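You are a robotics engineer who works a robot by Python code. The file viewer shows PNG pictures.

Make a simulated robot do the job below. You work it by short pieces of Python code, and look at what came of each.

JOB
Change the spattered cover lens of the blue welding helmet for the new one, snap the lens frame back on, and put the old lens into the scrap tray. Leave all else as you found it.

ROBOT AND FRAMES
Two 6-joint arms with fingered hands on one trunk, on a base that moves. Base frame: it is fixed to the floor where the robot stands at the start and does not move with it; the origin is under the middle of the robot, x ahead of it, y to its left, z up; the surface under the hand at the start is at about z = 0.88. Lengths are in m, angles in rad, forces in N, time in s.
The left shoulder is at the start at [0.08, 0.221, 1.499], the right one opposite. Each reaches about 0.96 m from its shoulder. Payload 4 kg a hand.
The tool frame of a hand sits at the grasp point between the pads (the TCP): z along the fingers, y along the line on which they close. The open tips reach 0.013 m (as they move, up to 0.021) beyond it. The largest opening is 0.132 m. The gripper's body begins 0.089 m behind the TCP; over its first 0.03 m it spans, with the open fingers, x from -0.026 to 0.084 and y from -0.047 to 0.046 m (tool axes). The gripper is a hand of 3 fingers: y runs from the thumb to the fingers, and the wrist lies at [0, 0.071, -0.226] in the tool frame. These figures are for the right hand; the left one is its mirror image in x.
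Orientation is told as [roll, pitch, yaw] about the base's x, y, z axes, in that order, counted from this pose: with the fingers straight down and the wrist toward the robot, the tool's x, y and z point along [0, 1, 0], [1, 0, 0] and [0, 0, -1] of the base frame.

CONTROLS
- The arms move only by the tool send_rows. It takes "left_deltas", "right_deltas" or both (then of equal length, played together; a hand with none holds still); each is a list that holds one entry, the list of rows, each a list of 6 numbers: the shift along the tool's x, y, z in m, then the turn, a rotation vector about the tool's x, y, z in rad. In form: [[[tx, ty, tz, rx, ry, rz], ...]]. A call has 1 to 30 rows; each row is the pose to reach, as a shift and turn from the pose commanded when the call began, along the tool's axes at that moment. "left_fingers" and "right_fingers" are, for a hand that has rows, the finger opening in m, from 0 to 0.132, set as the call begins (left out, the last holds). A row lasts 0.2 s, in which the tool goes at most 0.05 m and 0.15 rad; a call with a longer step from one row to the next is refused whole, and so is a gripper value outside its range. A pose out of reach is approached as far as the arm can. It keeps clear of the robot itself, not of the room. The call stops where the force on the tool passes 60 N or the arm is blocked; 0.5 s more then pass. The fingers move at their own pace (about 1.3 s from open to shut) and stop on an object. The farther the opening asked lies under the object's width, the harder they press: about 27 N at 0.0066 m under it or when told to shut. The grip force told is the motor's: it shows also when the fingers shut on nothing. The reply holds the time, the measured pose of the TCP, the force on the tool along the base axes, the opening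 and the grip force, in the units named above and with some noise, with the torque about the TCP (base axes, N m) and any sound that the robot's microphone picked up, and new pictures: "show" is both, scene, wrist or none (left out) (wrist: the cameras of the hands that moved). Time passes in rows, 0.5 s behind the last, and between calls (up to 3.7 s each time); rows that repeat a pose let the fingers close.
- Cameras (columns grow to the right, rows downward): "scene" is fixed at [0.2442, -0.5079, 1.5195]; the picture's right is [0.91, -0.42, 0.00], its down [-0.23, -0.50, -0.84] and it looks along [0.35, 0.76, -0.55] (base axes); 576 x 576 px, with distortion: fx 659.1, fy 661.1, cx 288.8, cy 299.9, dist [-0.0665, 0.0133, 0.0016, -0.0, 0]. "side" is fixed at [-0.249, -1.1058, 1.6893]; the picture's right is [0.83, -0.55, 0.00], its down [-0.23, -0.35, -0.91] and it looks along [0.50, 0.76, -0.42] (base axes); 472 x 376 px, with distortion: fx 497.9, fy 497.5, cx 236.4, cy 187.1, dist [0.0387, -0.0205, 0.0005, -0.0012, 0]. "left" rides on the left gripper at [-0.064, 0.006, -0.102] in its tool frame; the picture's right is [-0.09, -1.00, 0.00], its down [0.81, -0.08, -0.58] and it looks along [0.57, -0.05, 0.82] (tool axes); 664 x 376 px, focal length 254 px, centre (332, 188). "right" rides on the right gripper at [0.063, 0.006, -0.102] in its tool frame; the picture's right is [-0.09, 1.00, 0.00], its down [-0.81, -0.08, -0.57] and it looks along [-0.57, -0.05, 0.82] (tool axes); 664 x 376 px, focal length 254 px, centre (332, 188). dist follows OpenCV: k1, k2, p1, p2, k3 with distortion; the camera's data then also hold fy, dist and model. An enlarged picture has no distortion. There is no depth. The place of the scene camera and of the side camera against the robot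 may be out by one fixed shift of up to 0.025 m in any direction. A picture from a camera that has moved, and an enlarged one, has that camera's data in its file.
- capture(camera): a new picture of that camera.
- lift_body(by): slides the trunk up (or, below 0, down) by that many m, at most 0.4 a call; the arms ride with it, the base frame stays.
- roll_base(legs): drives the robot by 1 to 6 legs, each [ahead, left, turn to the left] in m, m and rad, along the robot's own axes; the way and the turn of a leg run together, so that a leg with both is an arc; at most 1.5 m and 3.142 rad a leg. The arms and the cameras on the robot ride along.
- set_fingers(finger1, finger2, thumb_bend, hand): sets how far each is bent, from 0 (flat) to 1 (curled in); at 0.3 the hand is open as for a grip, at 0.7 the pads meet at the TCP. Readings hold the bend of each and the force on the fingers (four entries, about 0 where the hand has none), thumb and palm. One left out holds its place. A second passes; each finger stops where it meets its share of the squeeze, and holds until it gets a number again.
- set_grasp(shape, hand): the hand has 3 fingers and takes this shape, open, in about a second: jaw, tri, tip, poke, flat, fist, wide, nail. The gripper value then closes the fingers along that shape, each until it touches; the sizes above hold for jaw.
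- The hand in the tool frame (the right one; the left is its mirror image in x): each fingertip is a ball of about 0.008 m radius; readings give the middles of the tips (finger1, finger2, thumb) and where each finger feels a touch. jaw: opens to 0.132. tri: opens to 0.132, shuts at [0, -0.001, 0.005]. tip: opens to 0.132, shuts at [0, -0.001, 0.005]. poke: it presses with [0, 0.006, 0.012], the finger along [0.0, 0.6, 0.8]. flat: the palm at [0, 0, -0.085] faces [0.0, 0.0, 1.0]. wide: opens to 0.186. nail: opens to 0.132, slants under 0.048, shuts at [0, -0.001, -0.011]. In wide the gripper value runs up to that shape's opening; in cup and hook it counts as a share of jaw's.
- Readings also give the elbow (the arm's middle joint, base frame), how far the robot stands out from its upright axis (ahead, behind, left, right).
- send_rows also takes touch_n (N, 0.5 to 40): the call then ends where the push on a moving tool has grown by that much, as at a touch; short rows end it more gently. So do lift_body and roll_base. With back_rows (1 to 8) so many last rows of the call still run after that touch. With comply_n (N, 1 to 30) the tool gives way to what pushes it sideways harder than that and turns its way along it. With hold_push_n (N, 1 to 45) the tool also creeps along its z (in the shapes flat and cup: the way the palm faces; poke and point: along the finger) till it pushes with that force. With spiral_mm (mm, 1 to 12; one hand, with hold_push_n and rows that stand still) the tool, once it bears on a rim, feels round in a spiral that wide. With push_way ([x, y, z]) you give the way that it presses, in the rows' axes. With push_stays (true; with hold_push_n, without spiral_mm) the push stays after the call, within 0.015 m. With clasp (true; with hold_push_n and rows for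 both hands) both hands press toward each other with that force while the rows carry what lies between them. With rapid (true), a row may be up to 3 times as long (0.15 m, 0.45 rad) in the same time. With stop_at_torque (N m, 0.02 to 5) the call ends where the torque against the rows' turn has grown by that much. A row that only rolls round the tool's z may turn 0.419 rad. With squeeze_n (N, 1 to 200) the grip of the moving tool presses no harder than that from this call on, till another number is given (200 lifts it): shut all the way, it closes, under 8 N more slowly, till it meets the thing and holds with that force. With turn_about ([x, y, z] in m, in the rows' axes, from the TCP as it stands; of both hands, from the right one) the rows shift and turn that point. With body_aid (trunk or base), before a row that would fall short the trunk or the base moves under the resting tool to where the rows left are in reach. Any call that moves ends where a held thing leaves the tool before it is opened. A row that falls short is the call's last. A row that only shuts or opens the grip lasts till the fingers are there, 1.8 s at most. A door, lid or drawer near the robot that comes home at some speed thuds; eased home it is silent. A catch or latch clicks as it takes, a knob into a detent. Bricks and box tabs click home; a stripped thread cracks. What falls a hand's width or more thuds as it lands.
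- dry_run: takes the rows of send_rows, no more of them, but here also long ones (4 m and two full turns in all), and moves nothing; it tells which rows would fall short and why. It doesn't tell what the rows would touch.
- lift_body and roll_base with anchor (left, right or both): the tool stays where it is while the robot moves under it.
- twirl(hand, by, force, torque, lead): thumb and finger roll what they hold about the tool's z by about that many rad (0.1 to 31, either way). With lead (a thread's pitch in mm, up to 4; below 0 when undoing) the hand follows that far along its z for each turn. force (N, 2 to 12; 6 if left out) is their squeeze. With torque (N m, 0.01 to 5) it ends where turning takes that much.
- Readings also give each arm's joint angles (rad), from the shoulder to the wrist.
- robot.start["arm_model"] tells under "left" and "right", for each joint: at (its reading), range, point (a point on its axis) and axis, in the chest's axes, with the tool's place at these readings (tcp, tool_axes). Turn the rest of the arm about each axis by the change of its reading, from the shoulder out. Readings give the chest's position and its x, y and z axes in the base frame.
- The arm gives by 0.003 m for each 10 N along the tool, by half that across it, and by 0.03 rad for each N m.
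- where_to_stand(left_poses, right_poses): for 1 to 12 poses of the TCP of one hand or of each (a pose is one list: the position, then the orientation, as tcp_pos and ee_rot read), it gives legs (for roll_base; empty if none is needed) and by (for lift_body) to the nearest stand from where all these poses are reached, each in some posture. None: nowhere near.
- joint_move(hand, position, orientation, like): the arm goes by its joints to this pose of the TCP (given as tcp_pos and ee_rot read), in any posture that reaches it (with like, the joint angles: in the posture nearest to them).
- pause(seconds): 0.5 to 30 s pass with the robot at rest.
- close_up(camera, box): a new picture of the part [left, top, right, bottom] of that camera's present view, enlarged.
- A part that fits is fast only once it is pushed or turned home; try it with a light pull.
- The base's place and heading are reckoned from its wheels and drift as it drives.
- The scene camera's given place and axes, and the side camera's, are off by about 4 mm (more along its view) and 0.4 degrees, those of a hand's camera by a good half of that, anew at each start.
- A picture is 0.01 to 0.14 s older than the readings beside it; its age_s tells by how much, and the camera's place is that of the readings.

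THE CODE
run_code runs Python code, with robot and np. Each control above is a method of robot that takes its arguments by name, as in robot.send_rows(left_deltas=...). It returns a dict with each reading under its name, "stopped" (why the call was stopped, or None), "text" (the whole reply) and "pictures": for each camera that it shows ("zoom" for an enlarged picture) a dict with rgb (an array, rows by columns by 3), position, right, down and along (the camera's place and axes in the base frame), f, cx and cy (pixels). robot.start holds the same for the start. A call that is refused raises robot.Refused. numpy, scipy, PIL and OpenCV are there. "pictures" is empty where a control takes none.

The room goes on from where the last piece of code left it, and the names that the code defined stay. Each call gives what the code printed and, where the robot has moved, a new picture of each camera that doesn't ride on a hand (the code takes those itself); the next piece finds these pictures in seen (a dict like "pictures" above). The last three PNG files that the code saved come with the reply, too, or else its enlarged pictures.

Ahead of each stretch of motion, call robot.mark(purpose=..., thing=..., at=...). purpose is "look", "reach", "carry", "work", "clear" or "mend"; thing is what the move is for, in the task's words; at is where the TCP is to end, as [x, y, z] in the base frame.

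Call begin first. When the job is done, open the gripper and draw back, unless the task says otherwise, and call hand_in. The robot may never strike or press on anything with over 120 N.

Request:
begin()

```text
The code runs in /workdir/runs/start0.
time: 0.0
left_tcp_pos: [0.5737, 0.4028, 0.968]
left_ee_rot: [0.184, -0.467, -0.045]
left_contact_force: [-0.4, 0.2, 0.1]
left_moment: [-0.02, -0.01, 0.03]
left_width: 0.132
left_finger_force: 0.0
left_shape: jaw
left_bend: [0.3, 0.3, 0.3]
left_finger forces: [0.0, 0.1, 0.0, 0.0, 0.0, 0.0]
left_fingertips: [[-0.0121, 0.074, 0.0049], [0.0121, 0.0742, 0.0051], [-0.0006, -0.0748, 0.0039]]
left_joint angles: [0.3, 0.26, 0.0, 1.578, -0.236, -2.004, -0.323]
left_elbow: [0.2073, 0.2603, 1.1476]
right_tcp_pos: [0.6378, -0.0113, 0.9866]
right_ee_rot: [-0.002, 0.002, 0.0]
right_contact_force: [0.5, 0.2, 0.2]
right_moment: [0.01, 0.03, 0.01]
right_width: 0.1322
right_finger_force: 0.0
right_shape: jaw
right_bend: [0.3, 0.3, 0.3]
right_finger forces: [0.1, 0.0, 0.0, 0.0, 0.0, 0.0]
right_fingertips: [[0.0116, 0.0743, 0.0053], [-0.0123, 0.0743, 0.005], [-0.001, -0.0747, 0.0039]]
right_joint angles: [-0.323, 0.983, 0.0, 0.375, 0.229, -2.019, 0.351]
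right_elbow: [0.3959, -0.1113, 1.3251]
trunk travel left (down, up): [-0.752, 0.088]
robot x, y, heading: [0.0017, -0.0009, -0.001]
stands out: [0.772, 0.29, 0.425, 0.31]
chest position: [0.0048, 0.0012, 1.4991]
chest axes: [[1.0, 0.0, -0.0033], [0.0, 1.0, -0.001], [0.0033, 0.001, 1.0]]
at 0 s; pictures: scene, side
```

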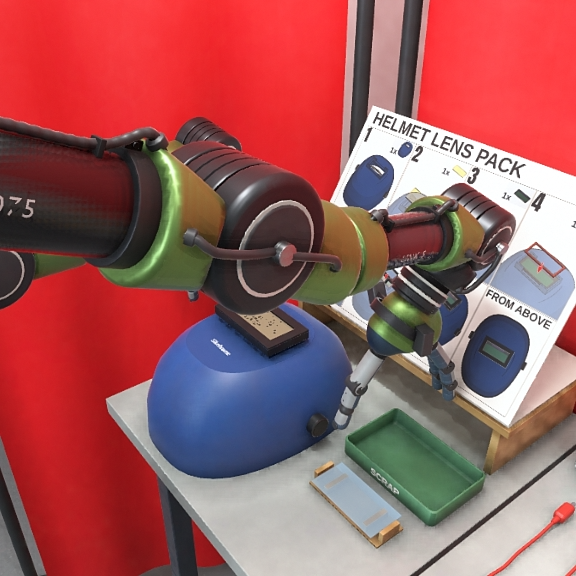

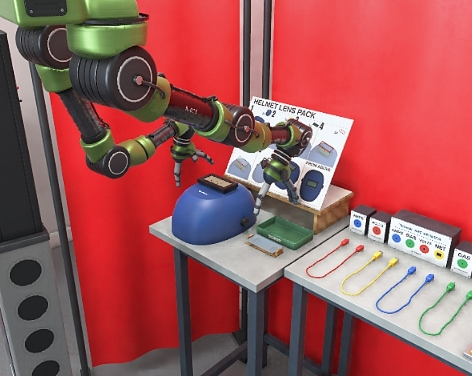

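```python
from PIL import Image
import numpy as np, json
def save(p,name):
    Image.fromarray(np.asarray(p['rgb']).astype(np.uint8)).save(name)
print(robot.start.keys())
r=robot.close_up(camera='scene',box=[320,90,576,420]); save(r['pictures']['zoom'],'a.png'); print(r['text'])
r=robot.capture(camera='left'); save(r['pictures']['left'],'b.png'); print(r['text']); L0=r['pictures']['left']
r=robot.capture(camera='right'); save(r['pictures']['right'],'c.png'); print(r['text']); R0=r['pictures']['right']
print({k:v for k,v in R0.items() if k!='rgb'})
```

```text
dict_keys(['stopped', 'text', 'time', 'left_tcp_pos', 'left_ee_rot', 'left_contact_force', 'left_moment', 'left_width', 'left_finger_force', 'left_shape', 'left_bend', 'left_finger forces', 'left_fingertips', 'left_joint angles', 'left_elbow', 'right_tcp_pos', 'right_ee_rot', 'right_contact_force', 'right_moment', 'right_width', 'right_finger_force', 'right_shape', 'right_bend', 'right_finger forces', 'right_fingertips', 'right_joint angles', 'right_elbow', 'trunk travel left (down, up)', 'robot x, y, heading', 'stands out', 'chest position', 'chest axes', 'pictures', 'arm_model'])
1.72 times; it has an f, cx and cy of its own
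taken
taken
{'position': array([0.6446, 0.0524, 1.0872]), 'right': array([ 0.9957, -0.0926, -0.0031]), 'down': array([-0.0739, -0.8138,  0.5764]), 'along': array([-0.0559, -0.5737, -0.8171]), 'f': 254.0, 'cx': 332.0, 'cy': 188.0, 'age_s': 0.056}
at 0 s; pictures: a.png, b.png, c.png
```

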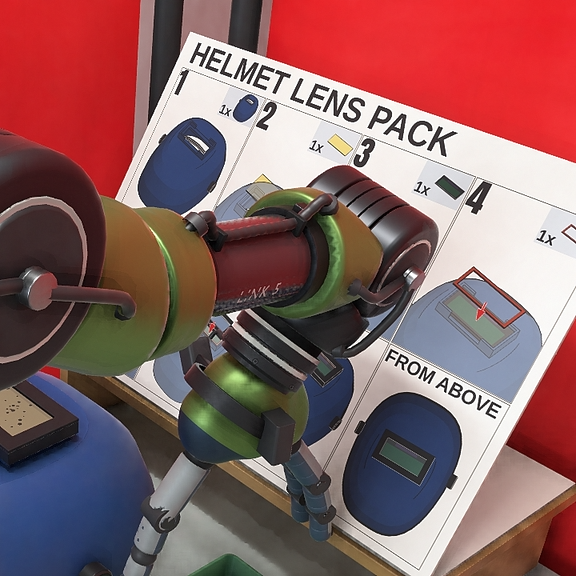

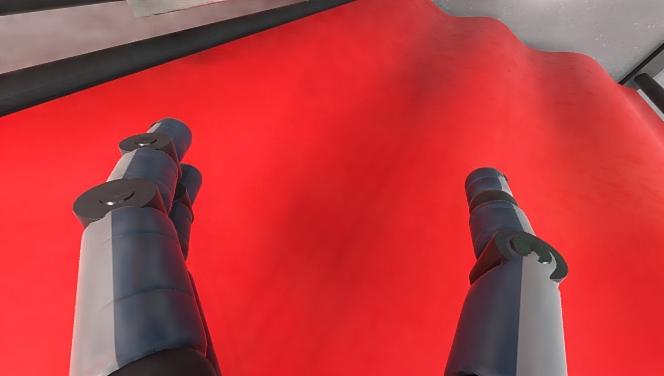

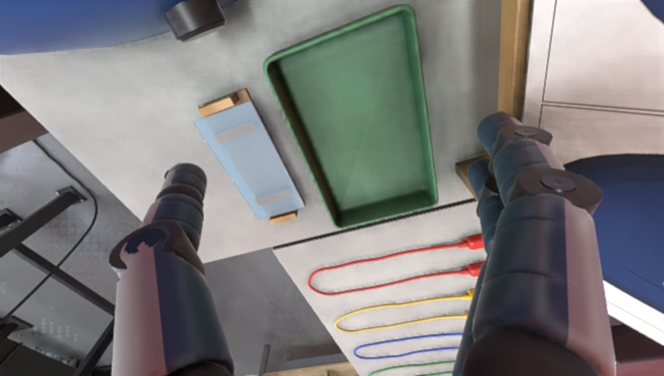

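```python
r=robot.close_up(camera='scene',box=[205,270,325,390]); save(r['pictures']['zoom'],'a.png'); Z1=r['pictures']['zoom']
r=robot.close_up(camera='scene',box=[295,440,415,560]); save(r['pictures']['zoom'],'b.png'); Z2=r['pictures']['zoom']
r=robot.close_up(camera='side',box=[180,155,259,218]); save(r['pictures']['zoom'],'c.png'); Z3=r['pictures']['zoom']
print({k:v for k,v in Z1.items() if k!='rgb'})
print({k:v for k,v in Z3.items() if k!='rgb'})
print(robot.start['arm_model'])
```

```text
{'position': array([ 0.2442, -0.5079,  1.5195]), 'right': array([ 0.906 , -0.4232,  0.    ]), 'down': array([-0.232 , -0.4968, -0.8363]), 'along': array([ 0.3539,  0.7577, -0.5483]), 'f': 3159.2, 'cx': 402.1, 'cy': 144.0, 'age_s': 0.043}
{'position': array([-0.249 , -1.1058,  1.6893]), 'right': array([ 0.8345, -0.5509,  0.    ]), 'down': array([-0.2317, -0.351 , -0.9072]), 'along': array([ 0.4998,  0.7571, -0.4206]), 'f': 2973.7, 'cx': 336.8, 'cy': 191.6, 'age_s': 0.08}
{'left': {'at': [0.30055, 0.26023, 0.0, 1.57795, -0.2351, -2.00346, -0.32306], 'range': [[-1.8675, 1.8675], [-1.15192, 2.16421], [0.0, 0.0], [0.03491, 2.56563], [-2.86234, 2.86234], [-2.00713, 2.00713], [-3.00197, 3.00197]], 'point': [[0.0748, 0.2193, 0.1042], [0.0751, 0.2194, 0.0006], [0.1031, 0.2281, -0.108], [0.2035, 0.2591, -0.3515], [0.3139, 0.2934, -0.3588], [0.5279, 0.3597, -0.2966], [0.5123, 0.3704, -0.364]], 'axis': [[-0.0033, -0.001, 1.0], [0.2961, -0.9552, 0.0], [0.0, 0.0, 0.0], [0.2961, -0.9552, 0.0], [-0.9204, -0.2853, -0.2674], [0.3474, -0.9105, -0.2244], [0.223, -0.1522, 0.9629]], 'slides': [False, False, False, False, False, False, False], 'tcp': [0.5677, 0.3998, -0.5262], 'tool_axes': [[-0.0403, 0.9855, 0.1651], [0.8895, -0.0399, 0.4552], [0.4552, 0.1652, -0.8749]]}, 'right': {'at': [-0.32323, 0.98245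, 0.0, 0.37594, 0.22777, -2.01847, 0.35168], 'range': [[-1.8675, 1.8675], [-1.15192, 2.16421], [0.0, 0.0], [0.03491, 2.56563], [-2.86234, 2.86234], [-2.00713, 2.00713], [-3.00197, 3.00197]], 'point': [[0.0748, -0.2224, 0.1038], [0.0751, -0.2223, 0.0002], [0.1641, -0.1925, -0.0619], [0.3915, -0.1163, -0.1752], [0.4855, -0.0848, -0.2351], [0.7012, -0.0126, -0.2833], [0.6565, -0.0125, -0.3372]], 'axis': [[0.0033, 0.001, -1.0], [0.3177, -0.9482, 0.0001], [0.0, 0.0, 0.0], [0.3177, -0.9482, 0.0001], [0.9276, 0.3107, -0.2075], [0.265, -0.9386, -0.2208], [-0.639, 0.0005, -0.7692]], 'slides': [False, False, False, False, False, False, False], 'tcp': [0.6317, -0.0124, -0.5093], 'tool_axes': [[-0.0001, 1.0, 0.0008], [1.0, 0.0001, 0.005], [0.005, 0.0008, -1.0]]}}
at 0 s; pictures: a.png, b.png, c.png
```

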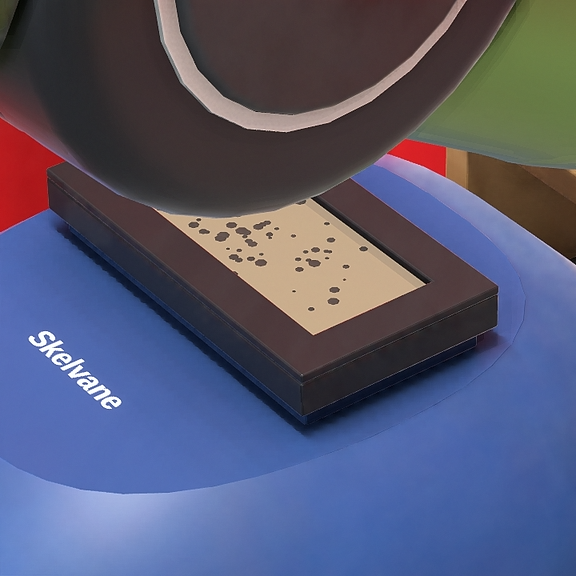

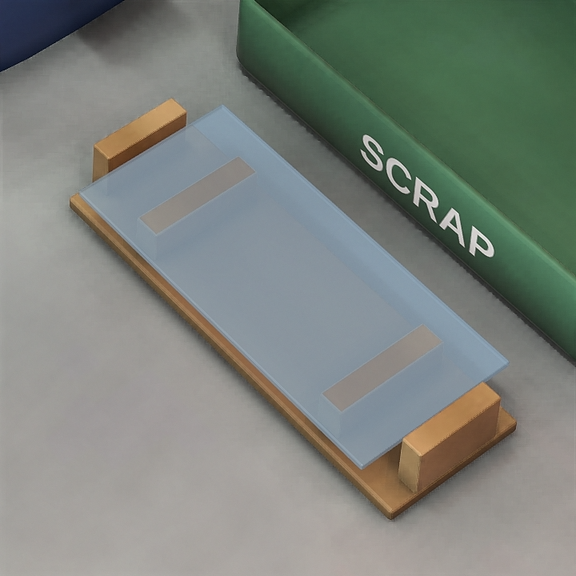

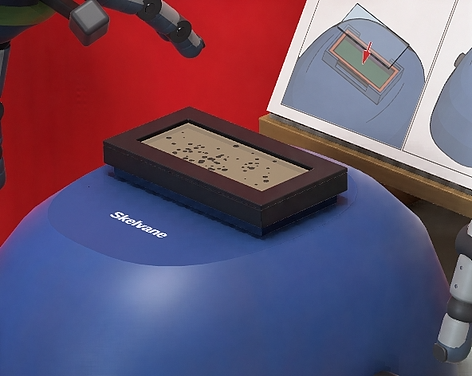

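```python
r=robot.close_up(camera='side',box=[215,90,360,215]); save(r['pictures']['zoom'],'a.png')
r=robot.close_up(camera='scene',box=[470,190,576,340]); save(r['pictures']['zoom'],'b.png')
r=robot.close_up(camera='scene',box=[335,130,475,270]); save(r['pictures']['zoom'],'c.png')
```

```text
at 0 s; pictures: a.png, b.png, c.png
```

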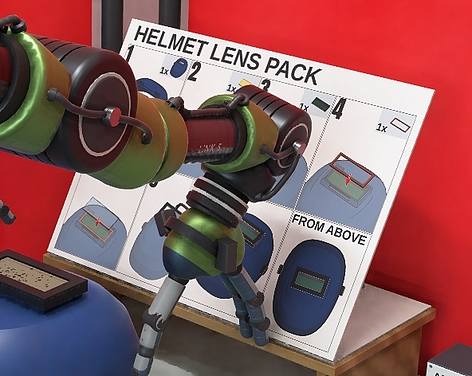

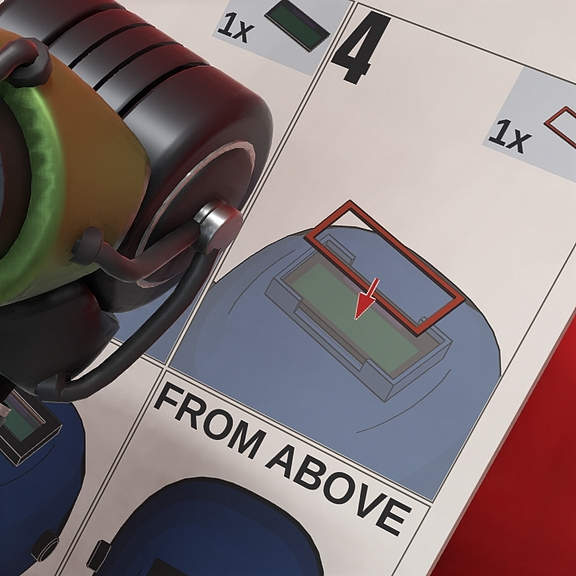

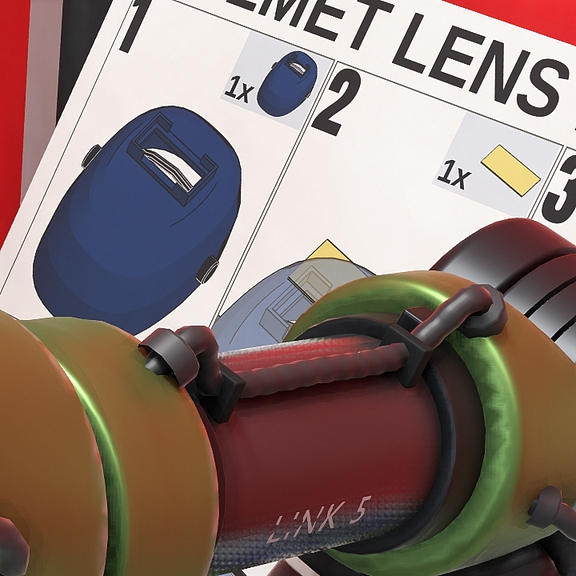

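```python
r=robot.close_up(camera='side',box=[222,145,282,195]); save(r['pictures']['zoom'],'a.png')
r=robot.close_up(camera='scene',box=[495,230,576,311]); save(r['pictures']['zoom'],'b.png')
r=robot.close_up(camera='scene',box=[345,140,415,210]); save(r['pictures']['zoom'],'c.png')
```

```text
at 0 s; pictures: a.png, b.png, c.png
```

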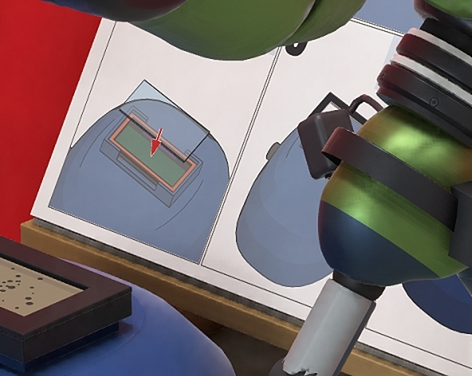

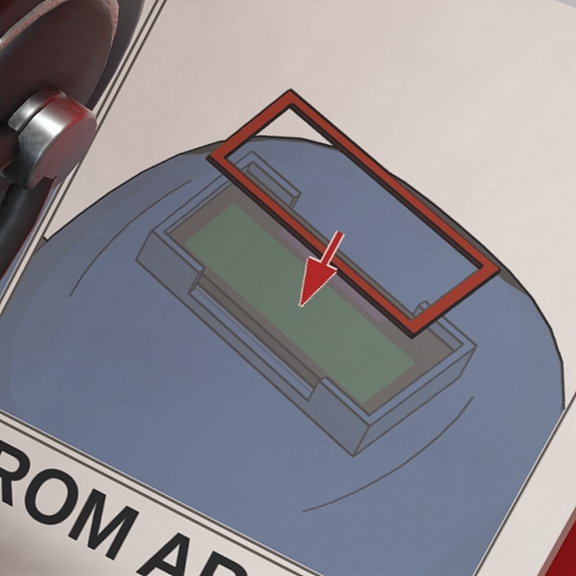

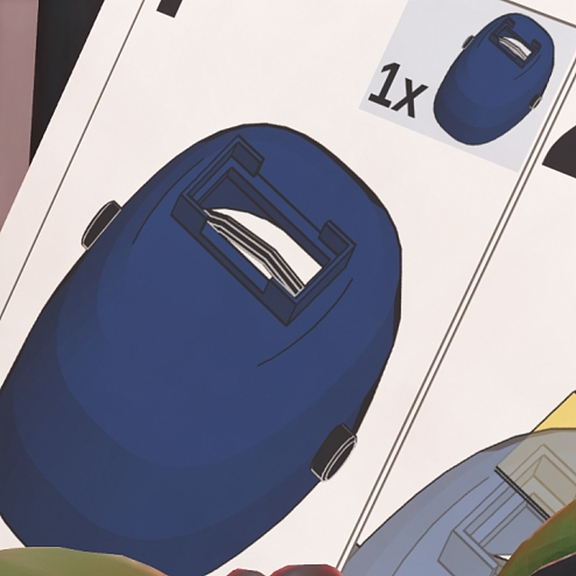

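```python
from scipy.spatial.transform import Rotation as Rot
import cv2
def ray(p,uv):
    d=np.array(p['right'])*(uv[0]-p['cx'])/p['f']+np.array(p['down'])*(uv[1]-p['cy'])/p.get('fy',p['f'])+np.array(p['along'])
    if 'dist' in p:
        K=np.array([[p['f'],0,p['cx']],[0,p.get('fy',p['f']),p['cy']],[0,0,1.]])
        x,y=cv2.undistortPoints(np.array([[uv]],float),K,np.array(p['dist'],float))[0,0]
        d=np.array(p['right'])*x+np.array(p['down'])*y+np.array(p['along'])
    return np.array(p['position'],float),d/np.linalg.norm(d)
def tri(*obs):
    A=np.zeros((3,3));b=np.zeros(3);rs=[ray(p,uv) for p,uv in obs]
    for o,d in rs:
        M=np.eye(3)-np.outer(d,d);A+=M;b+=M@o
    x=np.linalg.solve(A,b)
    return x,[float(np.linalg.norm(np.cross(x-o,d))) for o,d in rs]
def onz(p,uv,z):
    o,d=ray(p,uv);return o+d*(z-o[2])/d[2]
def proj(p,X):
    v=np.array(X)-np.array(p['position']);z=v@np.array(p['along'])
    return np.array([p['cx']+p['f']*(v@np.array(p['right']))/z,p['cy']+p['f']*(v@np.array(p['down']))/z])
np.set_printoptions(precision=4,suppress=True)
for a,b in [((302,375),(262,207)),((498,288),(347,167)),((48,168),(103,141))]:
    print(tri((Z1,a),(Z3,b)))
r=robot.close_up(camera='side',box=[240,205,319,268]); Z4=r['pictures']['zoom']; save(Z4,'a.png')
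r=robot.close_up(camera='right',box=[170,70,330,240]); Z5=r['pictures']['zoom']; save(Z5,'b.png')
print({k:v for k,v in Z5.items() if k!='rgb'}, Z5['rgb'].shape)
print({k:v for k,v in robot.start['pictures']['scene'].items() if k!='rgb'})
```

```text
(array([0.4909, 0.0833, 1.0306]), [0.0014735447110302469, 0.0014735447110300066])
(array([0.5487, 0.0892, 1.0366]), [0.0021249870428049367, 0.002124987042804864])
(array([0.4657, 0.2058, 1.028 ]), [0.0024469826527543466, 0.0024469826527545014])
{'position': array([0.6446, 0.0524, 1.0872]), 'right': array([ 0.9957, -0.0926, -0.0031]), 'down': array([-0.0739, -0.8138,  0.5764]), 'along': array([-0.0559, -0.5737, -0.8171]), 'f': 561.9, 'cx': 513.4, 'cy': 261.0, 'age_s': 0.056} (376, 664, 3)
{'position': array([ 0.2442, -0.5079,  1.5195]), 'right': array([ 0.906 , -0.4232,  0.    ]), 'down': array([-0.232 , -0.4968, -0.8363]), 'along': array([ 0.3539,  0.7577, -0.5483]), 'f': 659.1, 'cx': 288.8, 'cy': 299.9, 'fy': 661.1, 'dist': array([-0.0665,  0.0133,  0.0016, -0.    ,  0.    ]), 'model': 'radial', 'age_s': 0.043}
at 0 s; pictures: a.png, b.png
```

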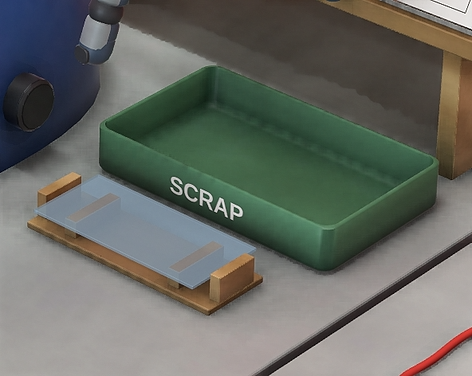

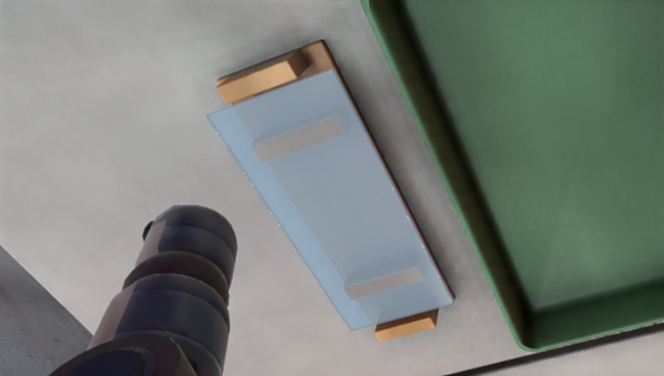

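```python
sc=dict(A=(222,105),B=(78,193),C=(361,467),D=(508,363))
sd=dict(A=(101,176),B=(35,210),C=(192,288),D=(257,248))
rh=dict(A=(334,69),B=(207,116),C=(351,330),D=(453,303))
for k in 'ABCD':
    print(k,tri((Z2,sc[k]),(Z4,sd[k])),tri((Z2,sc[k]),(Z5,rh[k])),tri((Z4,sd[k]),(Z5,rh[k])))
for z in (0.89,0.895,0.9,0.905):
    P=np.array([onz(Z5,rh[k],z) for k in 'ABCD']);print(z,P.mean(0),[round(np.linalg.norm(P[i]-P[(i+1)%4]),4) for i in range(4)])
    P=np.array([onz(Z2,sc[k],z) for k in 'ABCD']);print(z,P.mean(0),[round(np.linalg.norm(P[i]-P[(i+1)%4]),4) for i in range(4)])
    P=np.array([onz(Z4,sd[k],z) for k in 'ABCD']);print(z,P.mean(0),[round(np.linalg.norm(P[i]-P[(i+1)%4]),4) for i in range(4)])
```

```text
A (array([ 0.5479, -0.0143,  0.9003]), [0.00035926056762439543, 0.00035926056762442855]) (array([0.5655, 0.001 , 0.8749]), [0.0074186031491019185, 0.007418603149101835]) (array([0.5692, 0.003 , 0.8838]), [0.0066943829003736155, 0.006694382900373553])
B (array([ 0.4994, -0.0249,  0.9008]), [0.00020241416799637077, 0.00020241416799623136]) (array([ 0.5131, -0.012 ,  0.8775]), [0.006270374861268605, 0.006270374861268648]) (array([ 0.5175, -0.0094,  0.8851]), [0.00650178468387914, 0.006501784683879101])
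C (array([ 0.5235, -0.1257,  0.899 ]), [0.00014924728013325872, 0.00014924728013326416]) (array([ 0.5395, -0.12  ,  0.8821]), [0.009785374101711685, 0.009785374101711567]) (array([ 0.5431, -0.1152,  0.8873]), [0.008914678050208399, 0.008914678050208326])
D (array([ 0.5699, -0.1173,  0.9018]), [0.0005721584688510436, 0.0005721584688511757]) (array([ 0.5907, -0.1075,  0.8812]), [0.01075894706753839, 0.010758947067538507]) (array([ 0.5943, -0.1023,  0.888 ]), [0.00890769635534554, 0.00890769635534568])
0.89 [ 0.5639 -0.0591  0.89  ] [np.float64(0.0522), np.float64(0.11), np.float64(0.0518), np.float64(0.1103)]
0.89 [ 0.5399 -0.063   0.89  ] [np.float64(0.0499), np.float64(0.106), np.float64(0.0495), np.float64(0.1061)]
0.89 [ 0.5458 -0.0569  0.89  ] [np.float64(0.0498), np.float64(0.1072), np.float64(0.0517), np.float64(0.1052)]
0.895 [ 0.566  -0.0563  0.895 ] [np.float64(0.0509), np.float64(0.1072), np.float64(0.0505), np.float64(0.1075)]
0.895 [ 0.5376 -0.0665  0.895 ] [np.float64(0.0495), np.float64(0.1052), np.float64(0.0491), np.float64(0.1053)]
0.895 [ 0.5408 -0.0635  0.895 ] [np.float64(0.0495), np.float64(0.1065), np.float64(0.0514), np.float64(0.1046)]
0.9 [ 0.568  -0.0535  0.9   ] [np.float64(0.0496), np.float64(0.1044), np.float64(0.0492), np.float64(0.1047)]
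0.9 [ 0.5352 -0.0701  0.9   ] [np.float64(0.0491), np.float64(0.1043), np.float64(0.0487), np.float64(0.1044)]
0.9 [ 0.5358 -0.0701  0.9   ] [np.float64(0.0492), np.float64(0.1059), np.float64(0.051), np.float64(0.1039)]
0.905 [ 0.5701 -0.0507  0.905 ] [np.float64(0.0482), np.float64(0.1016), np.float64(0.0478), np.float64(0.1019)]
0.905 [ 0.5329 -0.0736  0.905 ] [np.float64(0.0487), np.float64(0.1035), np.float64(0.0483), np.float64(0.1036)]
0.905 [ 0.5309 -0.0766  0.905 ] [np.float64(0.0489), np.float64(0.1052), np.float64(0.0507), np.float64(0.1033)]
at 0 s; pictures: none, as the robot has not moved
```

```python
from scipy.optimize import least_squares
AM=robot.start['arm_model']
R0T=np.array([[0,1,0],[1,0,0],[0,0,-1.]]).T
def Rtool(rpy): return Rot.from_euler('xyz',rpy).as_matrix()@R0T
def rpy_of(R): return Rot.from_matrix(R@R0T.T).as_euler('xyz')
print(Rtool(robot.start['left_ee_rot']).T, np.array(AM['left']['tool_axes']))
def fk(side,q,chest=None,pts=False):
    m=AM[side];R=np.eye(3);t=np.zeros(3);P=[]
    for i in range(7):
        a=np.array(m['axis'][i]);p=np.array(m['point'][i])
        P.append(R@p+t)
        if np.linalg.norm(a)<.5: continue
        Ri=Rot.from_rotvec(a/np.linalg.norm(a)*(q[i]-m['at'][i])).as_matrix()
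        t=t+R@(p-Ri@p);R=R@Ri
    cp=np.array(robot.start['chest position']) if chest is None else np.array(chest)
    CA=np.array(robot.start['chest axes']).T
    pos=cp+CA@(R@np.array(m['tcp'])+t);Rt=CA@R@np.array(m['tool_axes']).T
    if pts: return pos,Rt,[cp+CA@p for p in P]
    return pos,Rt
IDX=[0,1,3,4,5,6]
def ik(side,pos,R,q0,chest=None,lim=True):
    rg=np.array(AM[side]['range'])[IDX]
    def f(x):
        q=np.zeros(7);q[IDX]=x;p,Rr=fk(side,q,chest)
        return np.r_[p-pos,0.3*Rot.from_matrix(Rr@R.T).as_rotvec()]
    x0=np.array(q0)[IDX]
    if lim: s=least_squares(f,np.clip(x0,rg[:,0]+1e-3,rg[:,1]-1e-3),bounds=(rg[:,0],rg[:,1]))
    else: s=least_squares(f,x0)
    q=np.zeros(7);q[IDX]=s.x;return q,np.linalg.norm(s.fun)
def allik(side,pos,R,chest=None):
    out=[]
    for q5 in (-2.5,-1,0,1,2.5):
      for q6 in (-1,1):
        for q7 in (-2.5,0,2.5):
            q,e=ik(side,pos,R,[0,.4,0,1.2,q5,q6,q7],chest)
            if e<1e-3 and not any(np.abs(q-o).max()<.05 for o in out): out.append(q)
    return out
for z in (1.025,1.031,1.037):
    P=np.array([onz(Z3,uv,z) for uv in [(262,207),(347,167),(189,107),(103,141)]]);print(z,P,[round(np.linalg.norm(P[i]-P[(i+1)%4]),4) for i in range(4)])
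    P=np.array([onz(Z1,uv,z) for uv in [(48,168),(302,375),(498,288)]]);print(z,P,[round(np.linalg.norm(P[i]-P[(i+1)%3]),4) for i in range(2)])
for side in ('left','right'):
  for nm,p in [('frame',(0.53,0.165,1.025)),('new',(0.565,-0.058,0.895))]:
    for yaw in (0.2,0.2-np.pi):
        print(side,nm,round(yaw,2),allik(side,np.array(p),Rtool([0,0,yaw])))
```

```text
[[-0.0381  0.9858  0.1634]
 [ 0.892  -0.0402  0.4502]
 [ 0.4504  0.1629 -0.8779]] [[-0.0403  0.9855  0.1651]
 [ 0.8895 -0.0399  0.4552]
 [ 0.4552  0.1652 -0.8749]]
1.025 [[0.497  0.0956 1.025 ]
 [0.5624 0.1133 1.025 ]
 [0.5333 0.231  1.025 ]
 [0.4694 0.2163 1.025 ]] [np.float64(0.0678), np.float64(0.1212), np.float64(0.0656), np.float64(0.1239)]
1.025 [[0.4676 0.2066 1.025 ]
 [0.4943 0.0883 1.025 ]
 [0.5569 0.1011 1.025 ]] [np.float64(0.1212), np.float64(0.0639)]
1.031 [[0.4903 0.0847 1.031 ]
 [0.5551 0.1023 1.031 ]
 [0.5262 0.2189 1.031 ]
 [0.4629 0.2044 1.031 ]] [np.float64(0.0672), np.float64(0.1201), np.float64(0.065), np.float64(0.1228)]
1.031 [[0.4649 0.1979 1.031 ]
 [0.4913 0.0811 1.031 ]
 [0.5531 0.0937 1.031 ]] [np.float64(0.1198), np.float64(0.0631)]
1.037 [[0.4835 0.0739 1.037 ]
 [0.5478 0.0913 1.037 ]
 [0.5192 0.2069 1.037 ]
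 [0.4564 0.1925 1.037 ]] [np.float64(0.0666), np.float64(0.1191), np.float64(0.0644), np.float64(0.1217)]
1.037 [[0.4622 0.1892 1.037 ]
 [0.4882 0.0738 1.037 ]
 [0.5493 0.0863 1.037 ]] [np.float64(0.1183), np.float64(0.0624)]
left frame 0.2 []
left frame -2.94 [array([-0.1811,  0.074 ,  0.    ,  1.9714, -0.2456, -1.3891, -2.7985])]
left new 0.2 [array([-0.4453,  0.9174,  0.    ,  0.2115,  0.4007, -1.7067,  0.5806]), array([-0.4452,  0.9174,  0.    ,  0.2117, -2.7409,  1.7068, -2.561 ])]
left new -2.94 [array([-0.6134,  0.3576,  0.    ,  1.2052, -0.5497, -1.1065, -2.193 ]), array([-0.6135,  0.3577,  0.    ,  1.2054,  2.592 ,  1.1067,  0.9485])]
right frame 0.2 []
right frame -2.94 [array([-0.7736,  0.4464,  0.    ,  1.4495, -0.3704, -1.3003, -2.5786]), array([-0.7737,  0.4468,  0.    ,  1.4494,  2.7711,  1.3009,  0.5629])]
right new 0.2 []
right new -2.94 [array([-0.344 ,  0.1619,  0.    ,  1.4768, -0.1137, -0.9486, -2.9645])]
at 0 s; pictures: none, as the robot has not moved
```

```python
from PIL import ImageDraw
def tips(st,side):
    R=Rtool(st[side+'_ee_rot']);p=np.array(st[side+'_tcp_pos'])
    return [p+R@np.array(t) for t in st[side+'_fingertips']]
def draw(p,pts,name,rad=None,scale=1,lines=None):
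    im=Image.fromarray(np.asarray(p['rgb']).astype(np.uint8))
    if scale!=1: im=im.resize((im.width*scale,im.height*scale),Image.LANCZOS)
    d=ImageDraw.Draw(im)
    for X in pts:
        u=(proj(p,X)+.5)*scale-.5
        rr=3 if rad is None else scale*rad*p['f']/((np.array(X)-p['position'])@p['along'])
        d.ellipse([u[0]-rr,u[1]-rr,u[0]+rr,u[1]+rr],outline=(255,255,0))
    for L in (lines or []):
        d.line([tuple((proj(p,X)+.5)*scale-.5) for X in L],fill=(0,255,0))
    im.save(name)
TR=tips(robot.start,'right');TL=tips(robot.start,'left');print(TR,TL)
C1=robot.close_up(camera='scene',box=[320,320,470,470])['pictures']['zoom']
C2=robot.close_up(camera='side',box=[235,175,314,238])['pictures']['zoom']
C3=robot.close_up(camera='side',box=[155,135,234,198])['pictures']['zoom']
draw(C1,TR,'a.png',0.008,2);draw(C2,TR,'b.png',0.008,2);draw(C3,TL,'c.png',0.008,2)
for c,T in((C1,TR),(C2,TR),(C3,TL)): print([proj(c,t)*2 for t in T],c['f'])
```

```text
[array([0.7121, 0.0003, 0.9811]), array([ 0.7121, -0.0236,  0.9815]), array([ 0.5631, -0.0123,  0.9829])] [array([0.6424, 0.3887, 0.995 ]), array([0.6417, 0.4126, 0.9989]), array([0.5088, 0.4058, 0.9308])]
[array([999.8536, 378.7802]), array([1088.4617,  460.6028]), array([269.5957, 673.6549])] 2505.5
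[array([726.1964, 260.5251]), array([783.2451, 291.8677]), array([309.9062, 411.9769])] 2969.9
[array([718.4572, 299.9726]), array([677.4475, 265.7335]), array([324.7953, 563.5959])] 2969.9
at 0 s; pictures: a.png, b.png, c.png
```

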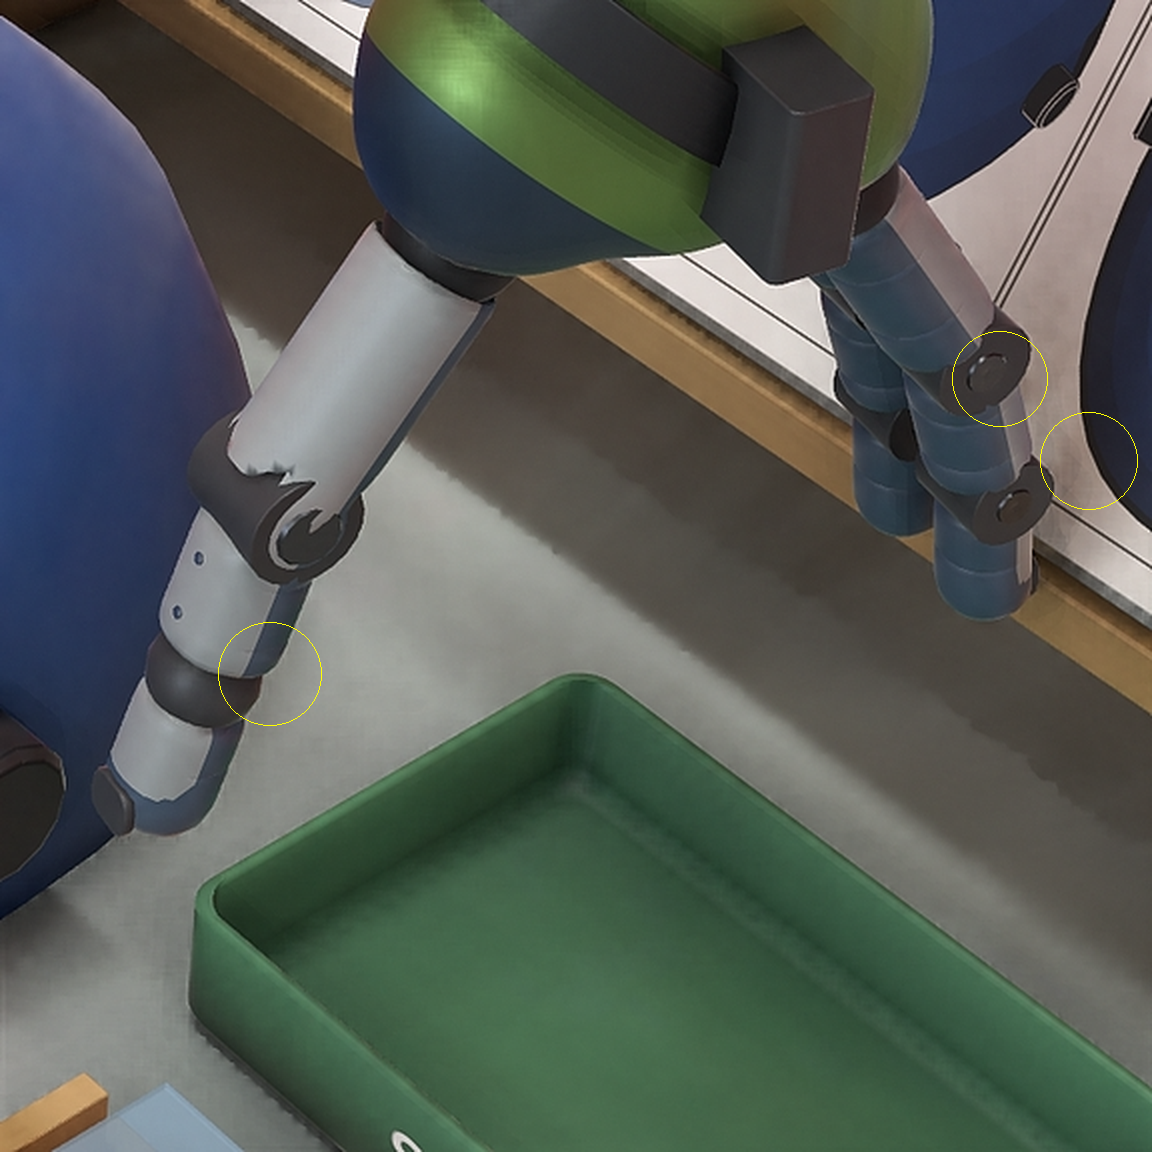

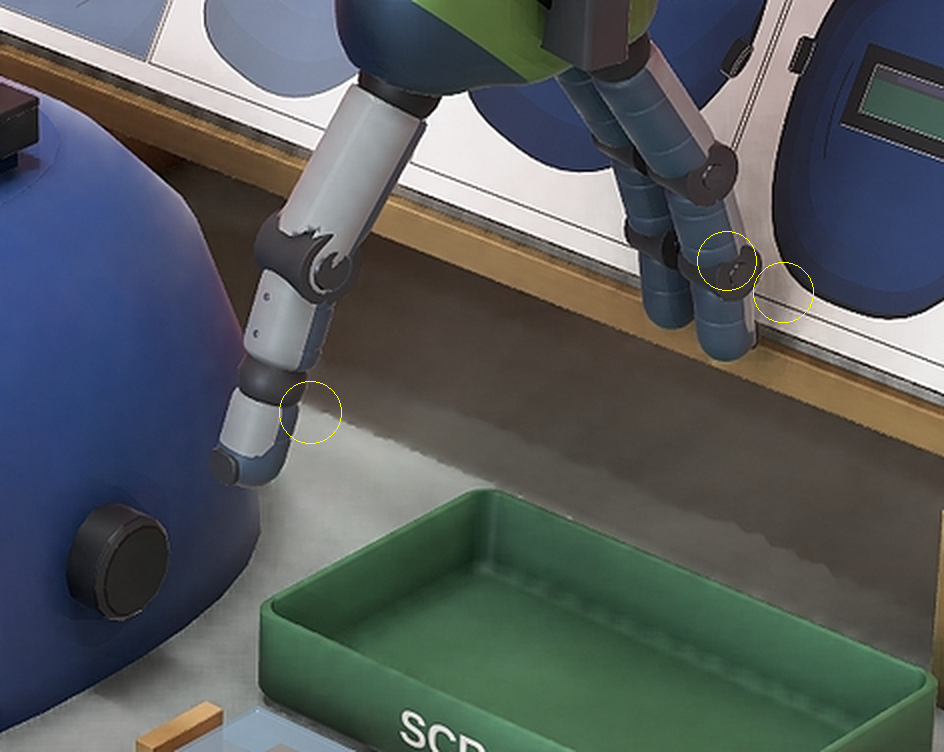

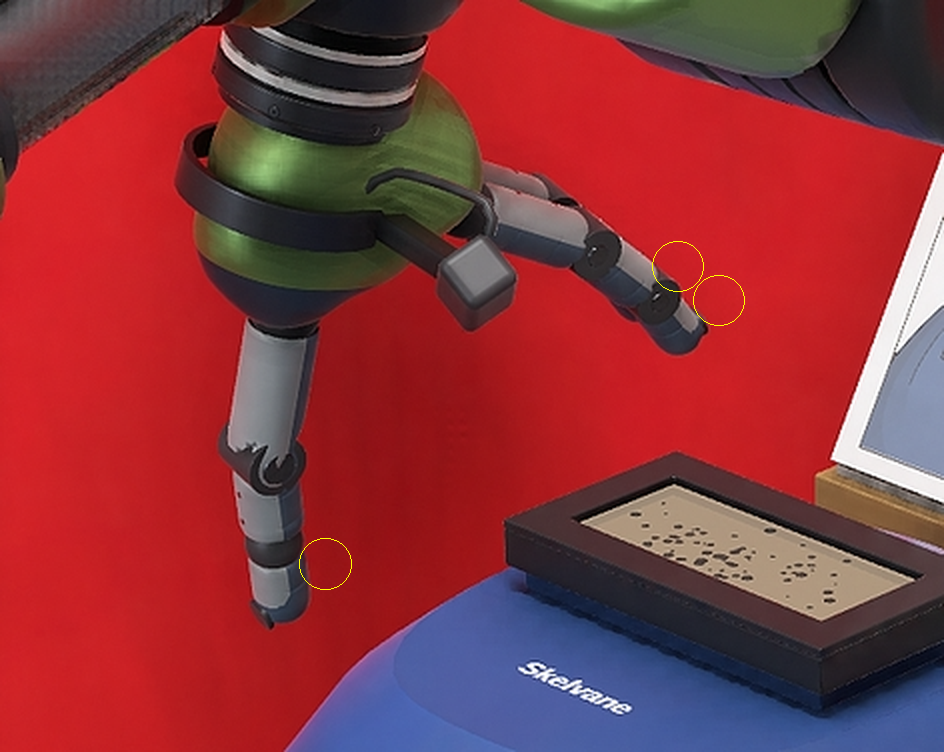

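```python
# bundle adjustment. cams: name-> (dpos, drot) in base axes for fixed; in tool/camera axes for hand cameras
CAL={'scene':np.zeros(6),'side':np.zeros(6),'left':np.zeros(6),'right':np.zeros(6)}
def cor(p,cam,c=None):
    c=CAL[cam] if c is None else c
    A=np.array([p['right'],p['down'],p['along']],float).T
    u,_,vt=np.linalg.svd(A);A=u@vt
    q=dict(p)
    if cam in('scene','side'): q['position']=np.array(p['position'])+c[:3]
    else: q['position']=np.array(p['position'])+A@c[:3]
    A=A@Rot.from_rotvec(c[3:]).as_matrix()
    q['right'],q['down'],q['along']=A.T
    return q
def rect(c,yaw,w,l):
    ex=np.array([np.cos(yaw),np.sin(yaw),0]);ey=np.array([-np.sin(yaw),np.cos(yaw),0]);c=np.array(c)
    return dict(A=c+ex*w/2+ey*l/2,B=c-ex*w/2+ey*l/2,C=c-ex*w/2-ey*l/2,D=c+ex*w/2-ey*l/2)
h=lambda uv:(np.array(uv)+.5)/2-.5
KN=[(C1,'scene',h((897,487)),TR[0],3),(C1,'scene',h((984,571)),TR[1],3),(C1,'scene',h((163,783)),TR[2],3),
    (C2,'side',h((670,300)),TR[0],2),(C2,'side',h((725,333)),TR[1],2),(C2,'side',h((252,456)),TR[2],2),
    (C3,'side',h((677,329)),TL[0],2),(C3,'side',h((280,597)),TL[2],2)]
OB=[(Z2,'scene',sc[k],'new',k,1.5) for k in 'ABCD']+[(Z4,'side',sd[k],'new',k,1.5) for k in 'ABCD']+[(Z5,'right',rh[k],'new',k,1.5) for k in 'ABCD']
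OB+=[(Z1,'scene',uv,'frame',k,1.5) for k,uv in dict(B=(48,168),C=(302,375),D=(498,288)).items()]
OB+=[(Z3,'side',uv,'frame',k,1.5) for k,uv in dict(A=(189,107),B=(103,141),C=(262,207),D=(347,167)).items()]
RE={'new':np.array([.565,-.057,.895,.22,.051,.108]),'frame':np.array([.53,.165,1.03,.22,.065,.122])}
def bundle():
    cams=['scene','side','left','right'];names=list(RE)
    def un(x):
        C={c:x[3+6*i:9+6*i].copy() for i,c in enumerate(cams)}
        for c in cams[:2]: C[c][:3]+=x[:3]
        return C,{n:x[27+6*i:33+6*i] for i,n in enumerate(names)}
    def f(x):
        C,Q=un(x);r=[x[:3]/.015]
        for i,c in enumerate(cams):
            k=1 if i<2 else .55
            r+=[x[3+6*i:6+6*i]/(.003*k),x[6+6*i:9+6*i]/(.005*k)]
        for p,c,uv,X,s in KN: r.append((proj(cor(p,c,C[c]),X)-uv)/s)
        for p,c,uv,n,k,s in OB: r.append((proj(cor(p,c,C[c]),rect(Q[n][:3],*Q[n][3:])[k])-uv)/s)
        return np.concatenate(r)
    s=least_squares(f,np.r_[np.zeros(27),np.concatenate([RE[n] for n in names])],x_scale=1e-3)
    C,Q=un(s.x);CAL.update(C);RE.update(Q)
    sd_=np.sqrt(np.diag(np.linalg.inv(s.jac.T@s.jac)))
    print('cost',s.cost,'shift',s.x[:3])
    for c in cams: print(c,C[c])
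    for i,n in enumerate(names): print(n,Q[n],'+-',sd_[27+6*i:33+6*i])
    return s
s=bundle();print(s.fun[27:].round(1))
S0=cor(robot.start['pictures']['scene'],'scene');D0=cor(robot.start['pictures']['side'],'side');
print('tray',[tri((S0,a),(cor(Z4,'side'),b),(cor(R0,'right'),c)) for a,b,c in [((395,408),(212,66),(411,5)),((346,437),(100,125),(264,61)),((431,513),(327,229),(337,226)),((485,475),(438,161),(437,206))]])
print('helmet rim',[onz(S0,uv,.88) for uv in [(149,440),(165,462),(195,477),(240,477),(290,457),(330,432),(350,400)]])
print('table',[onz(S0,uv,.88) for uv in [(107,397),(150,380),(238,575),(420,575),(560,463)]])
print('board',tri((S0,(510,427)),(D0,(318,210))),tri((S0,(373,106)),(D0,(254,97))))
print('logo',onz(cor(Z1,'scene'),(75,370),RE['frame'][2]-.02))
```

```text
cost 8.988349513323527 shift [ 0.0163 -0.0042  0.0146]
scene [ 0.017  -0.003   0.015   0.003  -0.001  -0.0075]
side [ 0.0163 -0.0055  0.0149 -0.003  -0.0012  0.0005]
left [-0. -0.  0. -0.  0.  0.]
right [-0.0012  0.0002 -0.0008 -0.0003 -0.0012  0.0007]
new [ 0.5644 -0.0562  0.8954  0.2263  0.0508  0.1077] +- [0.0009 0.0011 0.0011 0.0038 0.0004 0.0005]
frame [0.5359 0.1691 1.0296 0.2269 0.0662 0.1244] +- [0.0019 0.0034 0.0021 0.0052 0.0006 0.001 ]
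[-0.1  0.2 -0.3  0.2 -0.6  0.   0.5 -0.2  0.8 -0.5  0.2 -0.6 -0.9  0.7
 -0.1 -0.2  0.3  0.3  0.4  0.1 -0.2  0.1  0.1 -0.5 -1.2 -0.7 -0.3  0.5
  0.6 -0.  -0.1  0.5  0.2  0.4 -0.1 -0.6 -0.4  0.   0.1  0.3 -0.1 -0.
  0.2  0.6 -0.4 -0.8  0.2 -0.4  0.2 -0.2 -0.2 -0.3  0.3  1.2]
tray [(array([0.6884, 0.0503, 0.9066]), [0.0007110682481165931, 0.0006827567647838784, 2.9517697092743862e-05]), (array([0.597 , 0.0293, 0.9072]), [0.000703976273269765, 0.00037243277879869065, 0.0004877130914964211]), (array([ 0.6309, -0.121 ,  0.9059]), [0.0013118519945659974, 0.0009347828901733429, 0.00041971567430838384]), (array([ 0.7237, -0.1021,  0.9078]), [8.500179159439821e-05, 0.0005570217195421098, 0.0005742665615445293])]
helmet rim [array([0.3625, 0.1593, 0.88  ]), array([0.3715, 0.1111, 0.88  ]), array([0.3997, 0.0702, 0.88  ]), array([0.4528, 0.0463, 0.88  ]), array([0.5263, 0.0512, 0.88  ]), array([0.5968, 0.0706, 0.88  ]), array([0.6546, 0.1172, 0.88  ])]
table [array([0.3281, 0.2715, 0.88  ]), array([0.3969, 0.2835, 0.88  ]), array([ 0.3987, -0.0861,  0.88  ]), array([ 0.5838, -0.1713,  0.88  ]), array([ 0.8495, -0.1106,  0.88  ])]
board (array([ 0.7411, -0.1015,  0.9816]), [0.003620638613193335, 0.0036206386131934485]) (array([0.7924, 0.3313, 1.239 ]), [0.0019126223521222978, 0.0019126223521220185])
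logo [0.4721 0.1534 1.0096]
at 0 s; pictures: none, as the robot has not moved
```

```python
YW=0.226
qR=np.array([-0.344,0.1619,0,1.4768,-0.1137,-0.9486,-2.9645]);qL=np.array([-0.1811,0.074,0,1.9714,-0.2456,-1.3891,-2.7985])
cp=np.array(robot.start['chest position'])
for dz in (0.08,0,-0.1,-0.2):
  for p in [(0.5644,-0.0562,0.905),(0.5644,-0.0562,0.96),(0.655,-0.036,0.90),(0.536,0.169,1.035)]:
    print(dz,p,ik('right',np.array(p),Rtool([0,0,YW+np.pi]),qR,cp+[0,0,dz],lim=False)[0])
for p in [(0.536,0.169,1.035),(0.536,0.169,1.12),(0.5,0.33,1.12),(0.5644,-0.0562,0.905),(0.655,-0.036,0.90)]:
    print('L',p,ik('left',np.array(p),Rtool([0,0,YW+np.pi]),qL,lim=False)[0])
B1=robot.close_up(camera='scene',box=[430,350,576,496])['pictures']['zoom'];save(B1,'a.png')
B2=robot.close_up(camera='side',box=[275,170,365,242])['pictures']['zoom'];save(B2,'b.png')
B3=robot.close_up(camera='side',box=[150,160,290,272])['pictures']['zoom'];save(B3,'c.png')
```

```text
0.08 (0.5644, -0.0562, 0.905) [-0.3442  0.192   0.      1.2315 -0.1135 -0.7317 -2.9662]
0.08 (0.5644, -0.0562, 0.96) [-0.3442  0.1641  0.      1.4303 -0.0967 -0.9018 -2.9908]
0.08 (0.655, -0.036, 0.9) [-0.3225  0.5371  0.      0.6903 -0.1217 -0.5345 -2.9626]
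0.08 (0.536, 0.169, 1.035) [-0.7682  0.441   0.      1.2528 -0.3811 -1.1011 -2.5298]
0 (0.5644, -0.0562, 0.905) [-0.3442  0.1606  0.      1.5076 -0.0916 -0.9752 -2.9993]
0 (0.5644, -0.0562, 0.96) [-0.3442  0.1704  0.      1.6554 -0.0838 -1.1322 -3.0152]
0 (0.655, -0.036, 0.9) [-0.3225  0.4376  0.      1.0977 -0.0831 -0.841  -3.012 ]
0 (0.536, 0.169, 1.035) [-0.7682  0.4694  0.      1.4426 -0.3509 -1.3049 -2.6133]
-0.1 (0.5644, -0.0562, 0.905) [-0.3442  0.195   0.      1.7568 -0.0797 -1.2578 -3.0262]
-0.1 (0.5644, -0.0562, 0.96) [-0.3442  0.2446  0.      1.8591 -0.0768 -1.4092 -3.0384]
-0.1 (0.655, -0.036, 0.9) [-0.3225  0.4375  0.      1.3896 -0.0684 -1.1319 -3.0384]
-0.1 (0.536, 0.169, 1.035) [-0.7682  0.5646  0.      1.5935 -0.3383 -1.5367 -2.6972]
-0.2 (0.5644, -0.0562, 0.905) [-0.3442  0.3004  0.      1.9259 -0.0759 -1.5315 -3.0478]
-0.2 (0.5644, -0.0562, 0.96) [-0.3442  0.3863  0.      1.9867 -0.0763 -1.6778 -3.059 ]
-0.2 (0.655, -0.036, 0.9) [-0.3225  0.5126  0.      1.5705 -0.063  -1.3874 -3.056 ]
-0.2 (0.536, 0.169, 1.035) [-0.7682  0.713   0.      1.6627 -0.3434 -1.7419 -2.77  ]
L (0.536, 0.169, 1.035) [-0.1726  0.0987  0.      1.9725 -0.2553 -1.4179 -2.7898]
L (0.536, 0.169, 1.12) [-0.1726  0.2134  0.      2.1055 -0.2532 -1.6577 -2.8519]
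L (0.5, 0.33, 1.12) [ 0.2602  0.1463  0.      2.1981  0.022  -1.6465 -3.1662]
L (0.5644, -0.0562, 0.905) [-0.6137  0.3538  0.      1.2401 -0.5528 -1.1467 -2.1862]
L (0.655, -0.036, 0.9) [-0.4939  0.5936  0.      0.8409 -0.5487 -0.9484 -2.2078]
at 0 s; pictures: a.png, b.png, c.png
```

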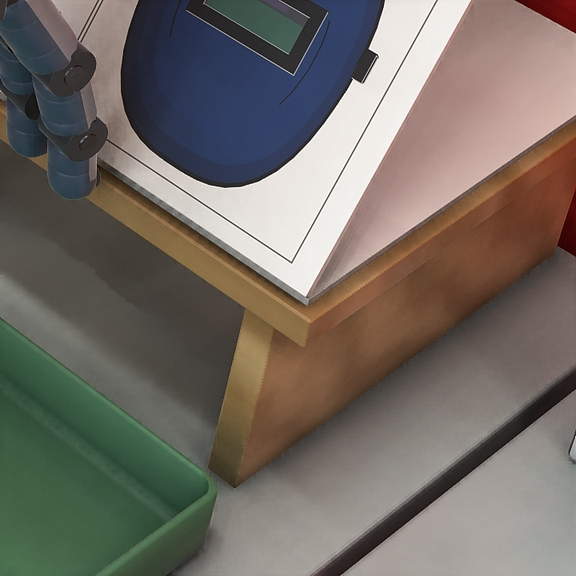

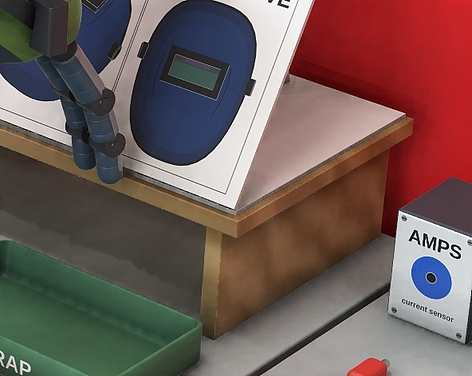

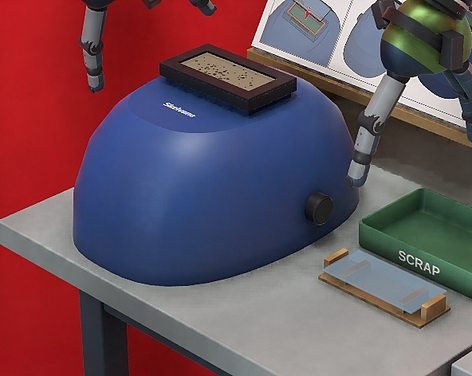

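```python
z1,z3=cor(Z1,'scene'),cor(Z3,'side')
FC=RE['frame'][:3].copy()
eu=np.array([np.cos(YW),np.sin(YW),0]);ev=np.array([-np.sin(YW),np.cos(YW),0]);ez=np.array([0,0,1.])
def uvz(X): d=np.array(X)-FC;return np.array([d@eu,d@ev,X[2]])
def W(u,v,z): return np.r_[(FC+u*eu+v*ev)[:2],z]
for nm,a,b in [('S',(38,338),(115,215)),('e',(113,404),(161,237)),('skirt C',(302,414),(262,227)),('skirt D',(497,325),(347,188)),('skirt B',(50,208),(104,162)),('pocket base C',(306,428),(262,238)),('win C',(312,337),(261,189))]:
    X,e=tri((z1,a),(z3,b));print(nm,uvz(X),e[0])
print('flat',[uvz(onz(z1,uv,1.009)) for uv in [(0,458),(60,483),(130,492),(230,482),(330,455),(420,415),(480,378),(525,300),(480,225),(410,180)]])
X,e=tri((cor(B1,'scene'),(308,320)),(cor(B2,'side'),(238,221)));print('shelf',X,e,uvz(X))
print('shelf left',onz(z3,(259,117),X[2]))
print('shelf edge',[onz(cor(R0,'right'),uv,X[2]) for uv in [(517,2),(513,110)]])
print('board edge',[onz(cor(R0,'right'),uv,X[2]+.003) for uv in [(533,2),(523,120)]])
```

```text
S [-0.066   0.0175  1.0097] 0.00010049454885374657
e [-0.0643 -0.0172  1.0073] 0.0003035440780695387
skirt C [-0.0344 -0.0637  1.0185] 3.573951608004561e-05
skirt D [ 0.0307 -0.0647  1.0195] 0.00047512296122537113
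skirt B [-0.0346  0.0604  1.0174] 0.0002762534126458721
pocket base C [-0.03   -0.0592  1.0089] 9.156454000368441e-05
win C [-0.0243 -0.0538  1.0338] 0.0006352570937595888
flat [array([-0.1019, -0.0208,  1.009 ]), array([-0.0949, -0.0392,  1.009 ]), array([-0.0824, -0.0533,  1.009 ]), array([-0.0594, -0.0658,  1.009 ]), array([-0.0318, -0.0726,  1.009 ]), array([-0.0023, -0.0735,  1.009 ]), array([ 0.0208, -0.0705,  1.009 ]), array([ 0.0538, -0.0499,  1.009 ]), array([ 0.0672, -0.013 ,  1.009 ]), array([0.0654, 0.0181, 1.009 ])]
shelf [ 0.7484 -0.1002  0.9697] [5.205169468037121e-05, 5.205169468056272e-05] [ 0.1467 -0.3101  0.9697]
shelf left [0.6514 0.3189 0.9697]
shelf edge [array([0.7122, 0.0483, 0.9697]), array([0.7235, 0.0064, 0.9697])]
board edge [array([0.7163, 0.0479, 0.9727]), array([0.7276, 0.0023, 0.9727])]
at 0 s; pictures: none, as the robot has not moved
```

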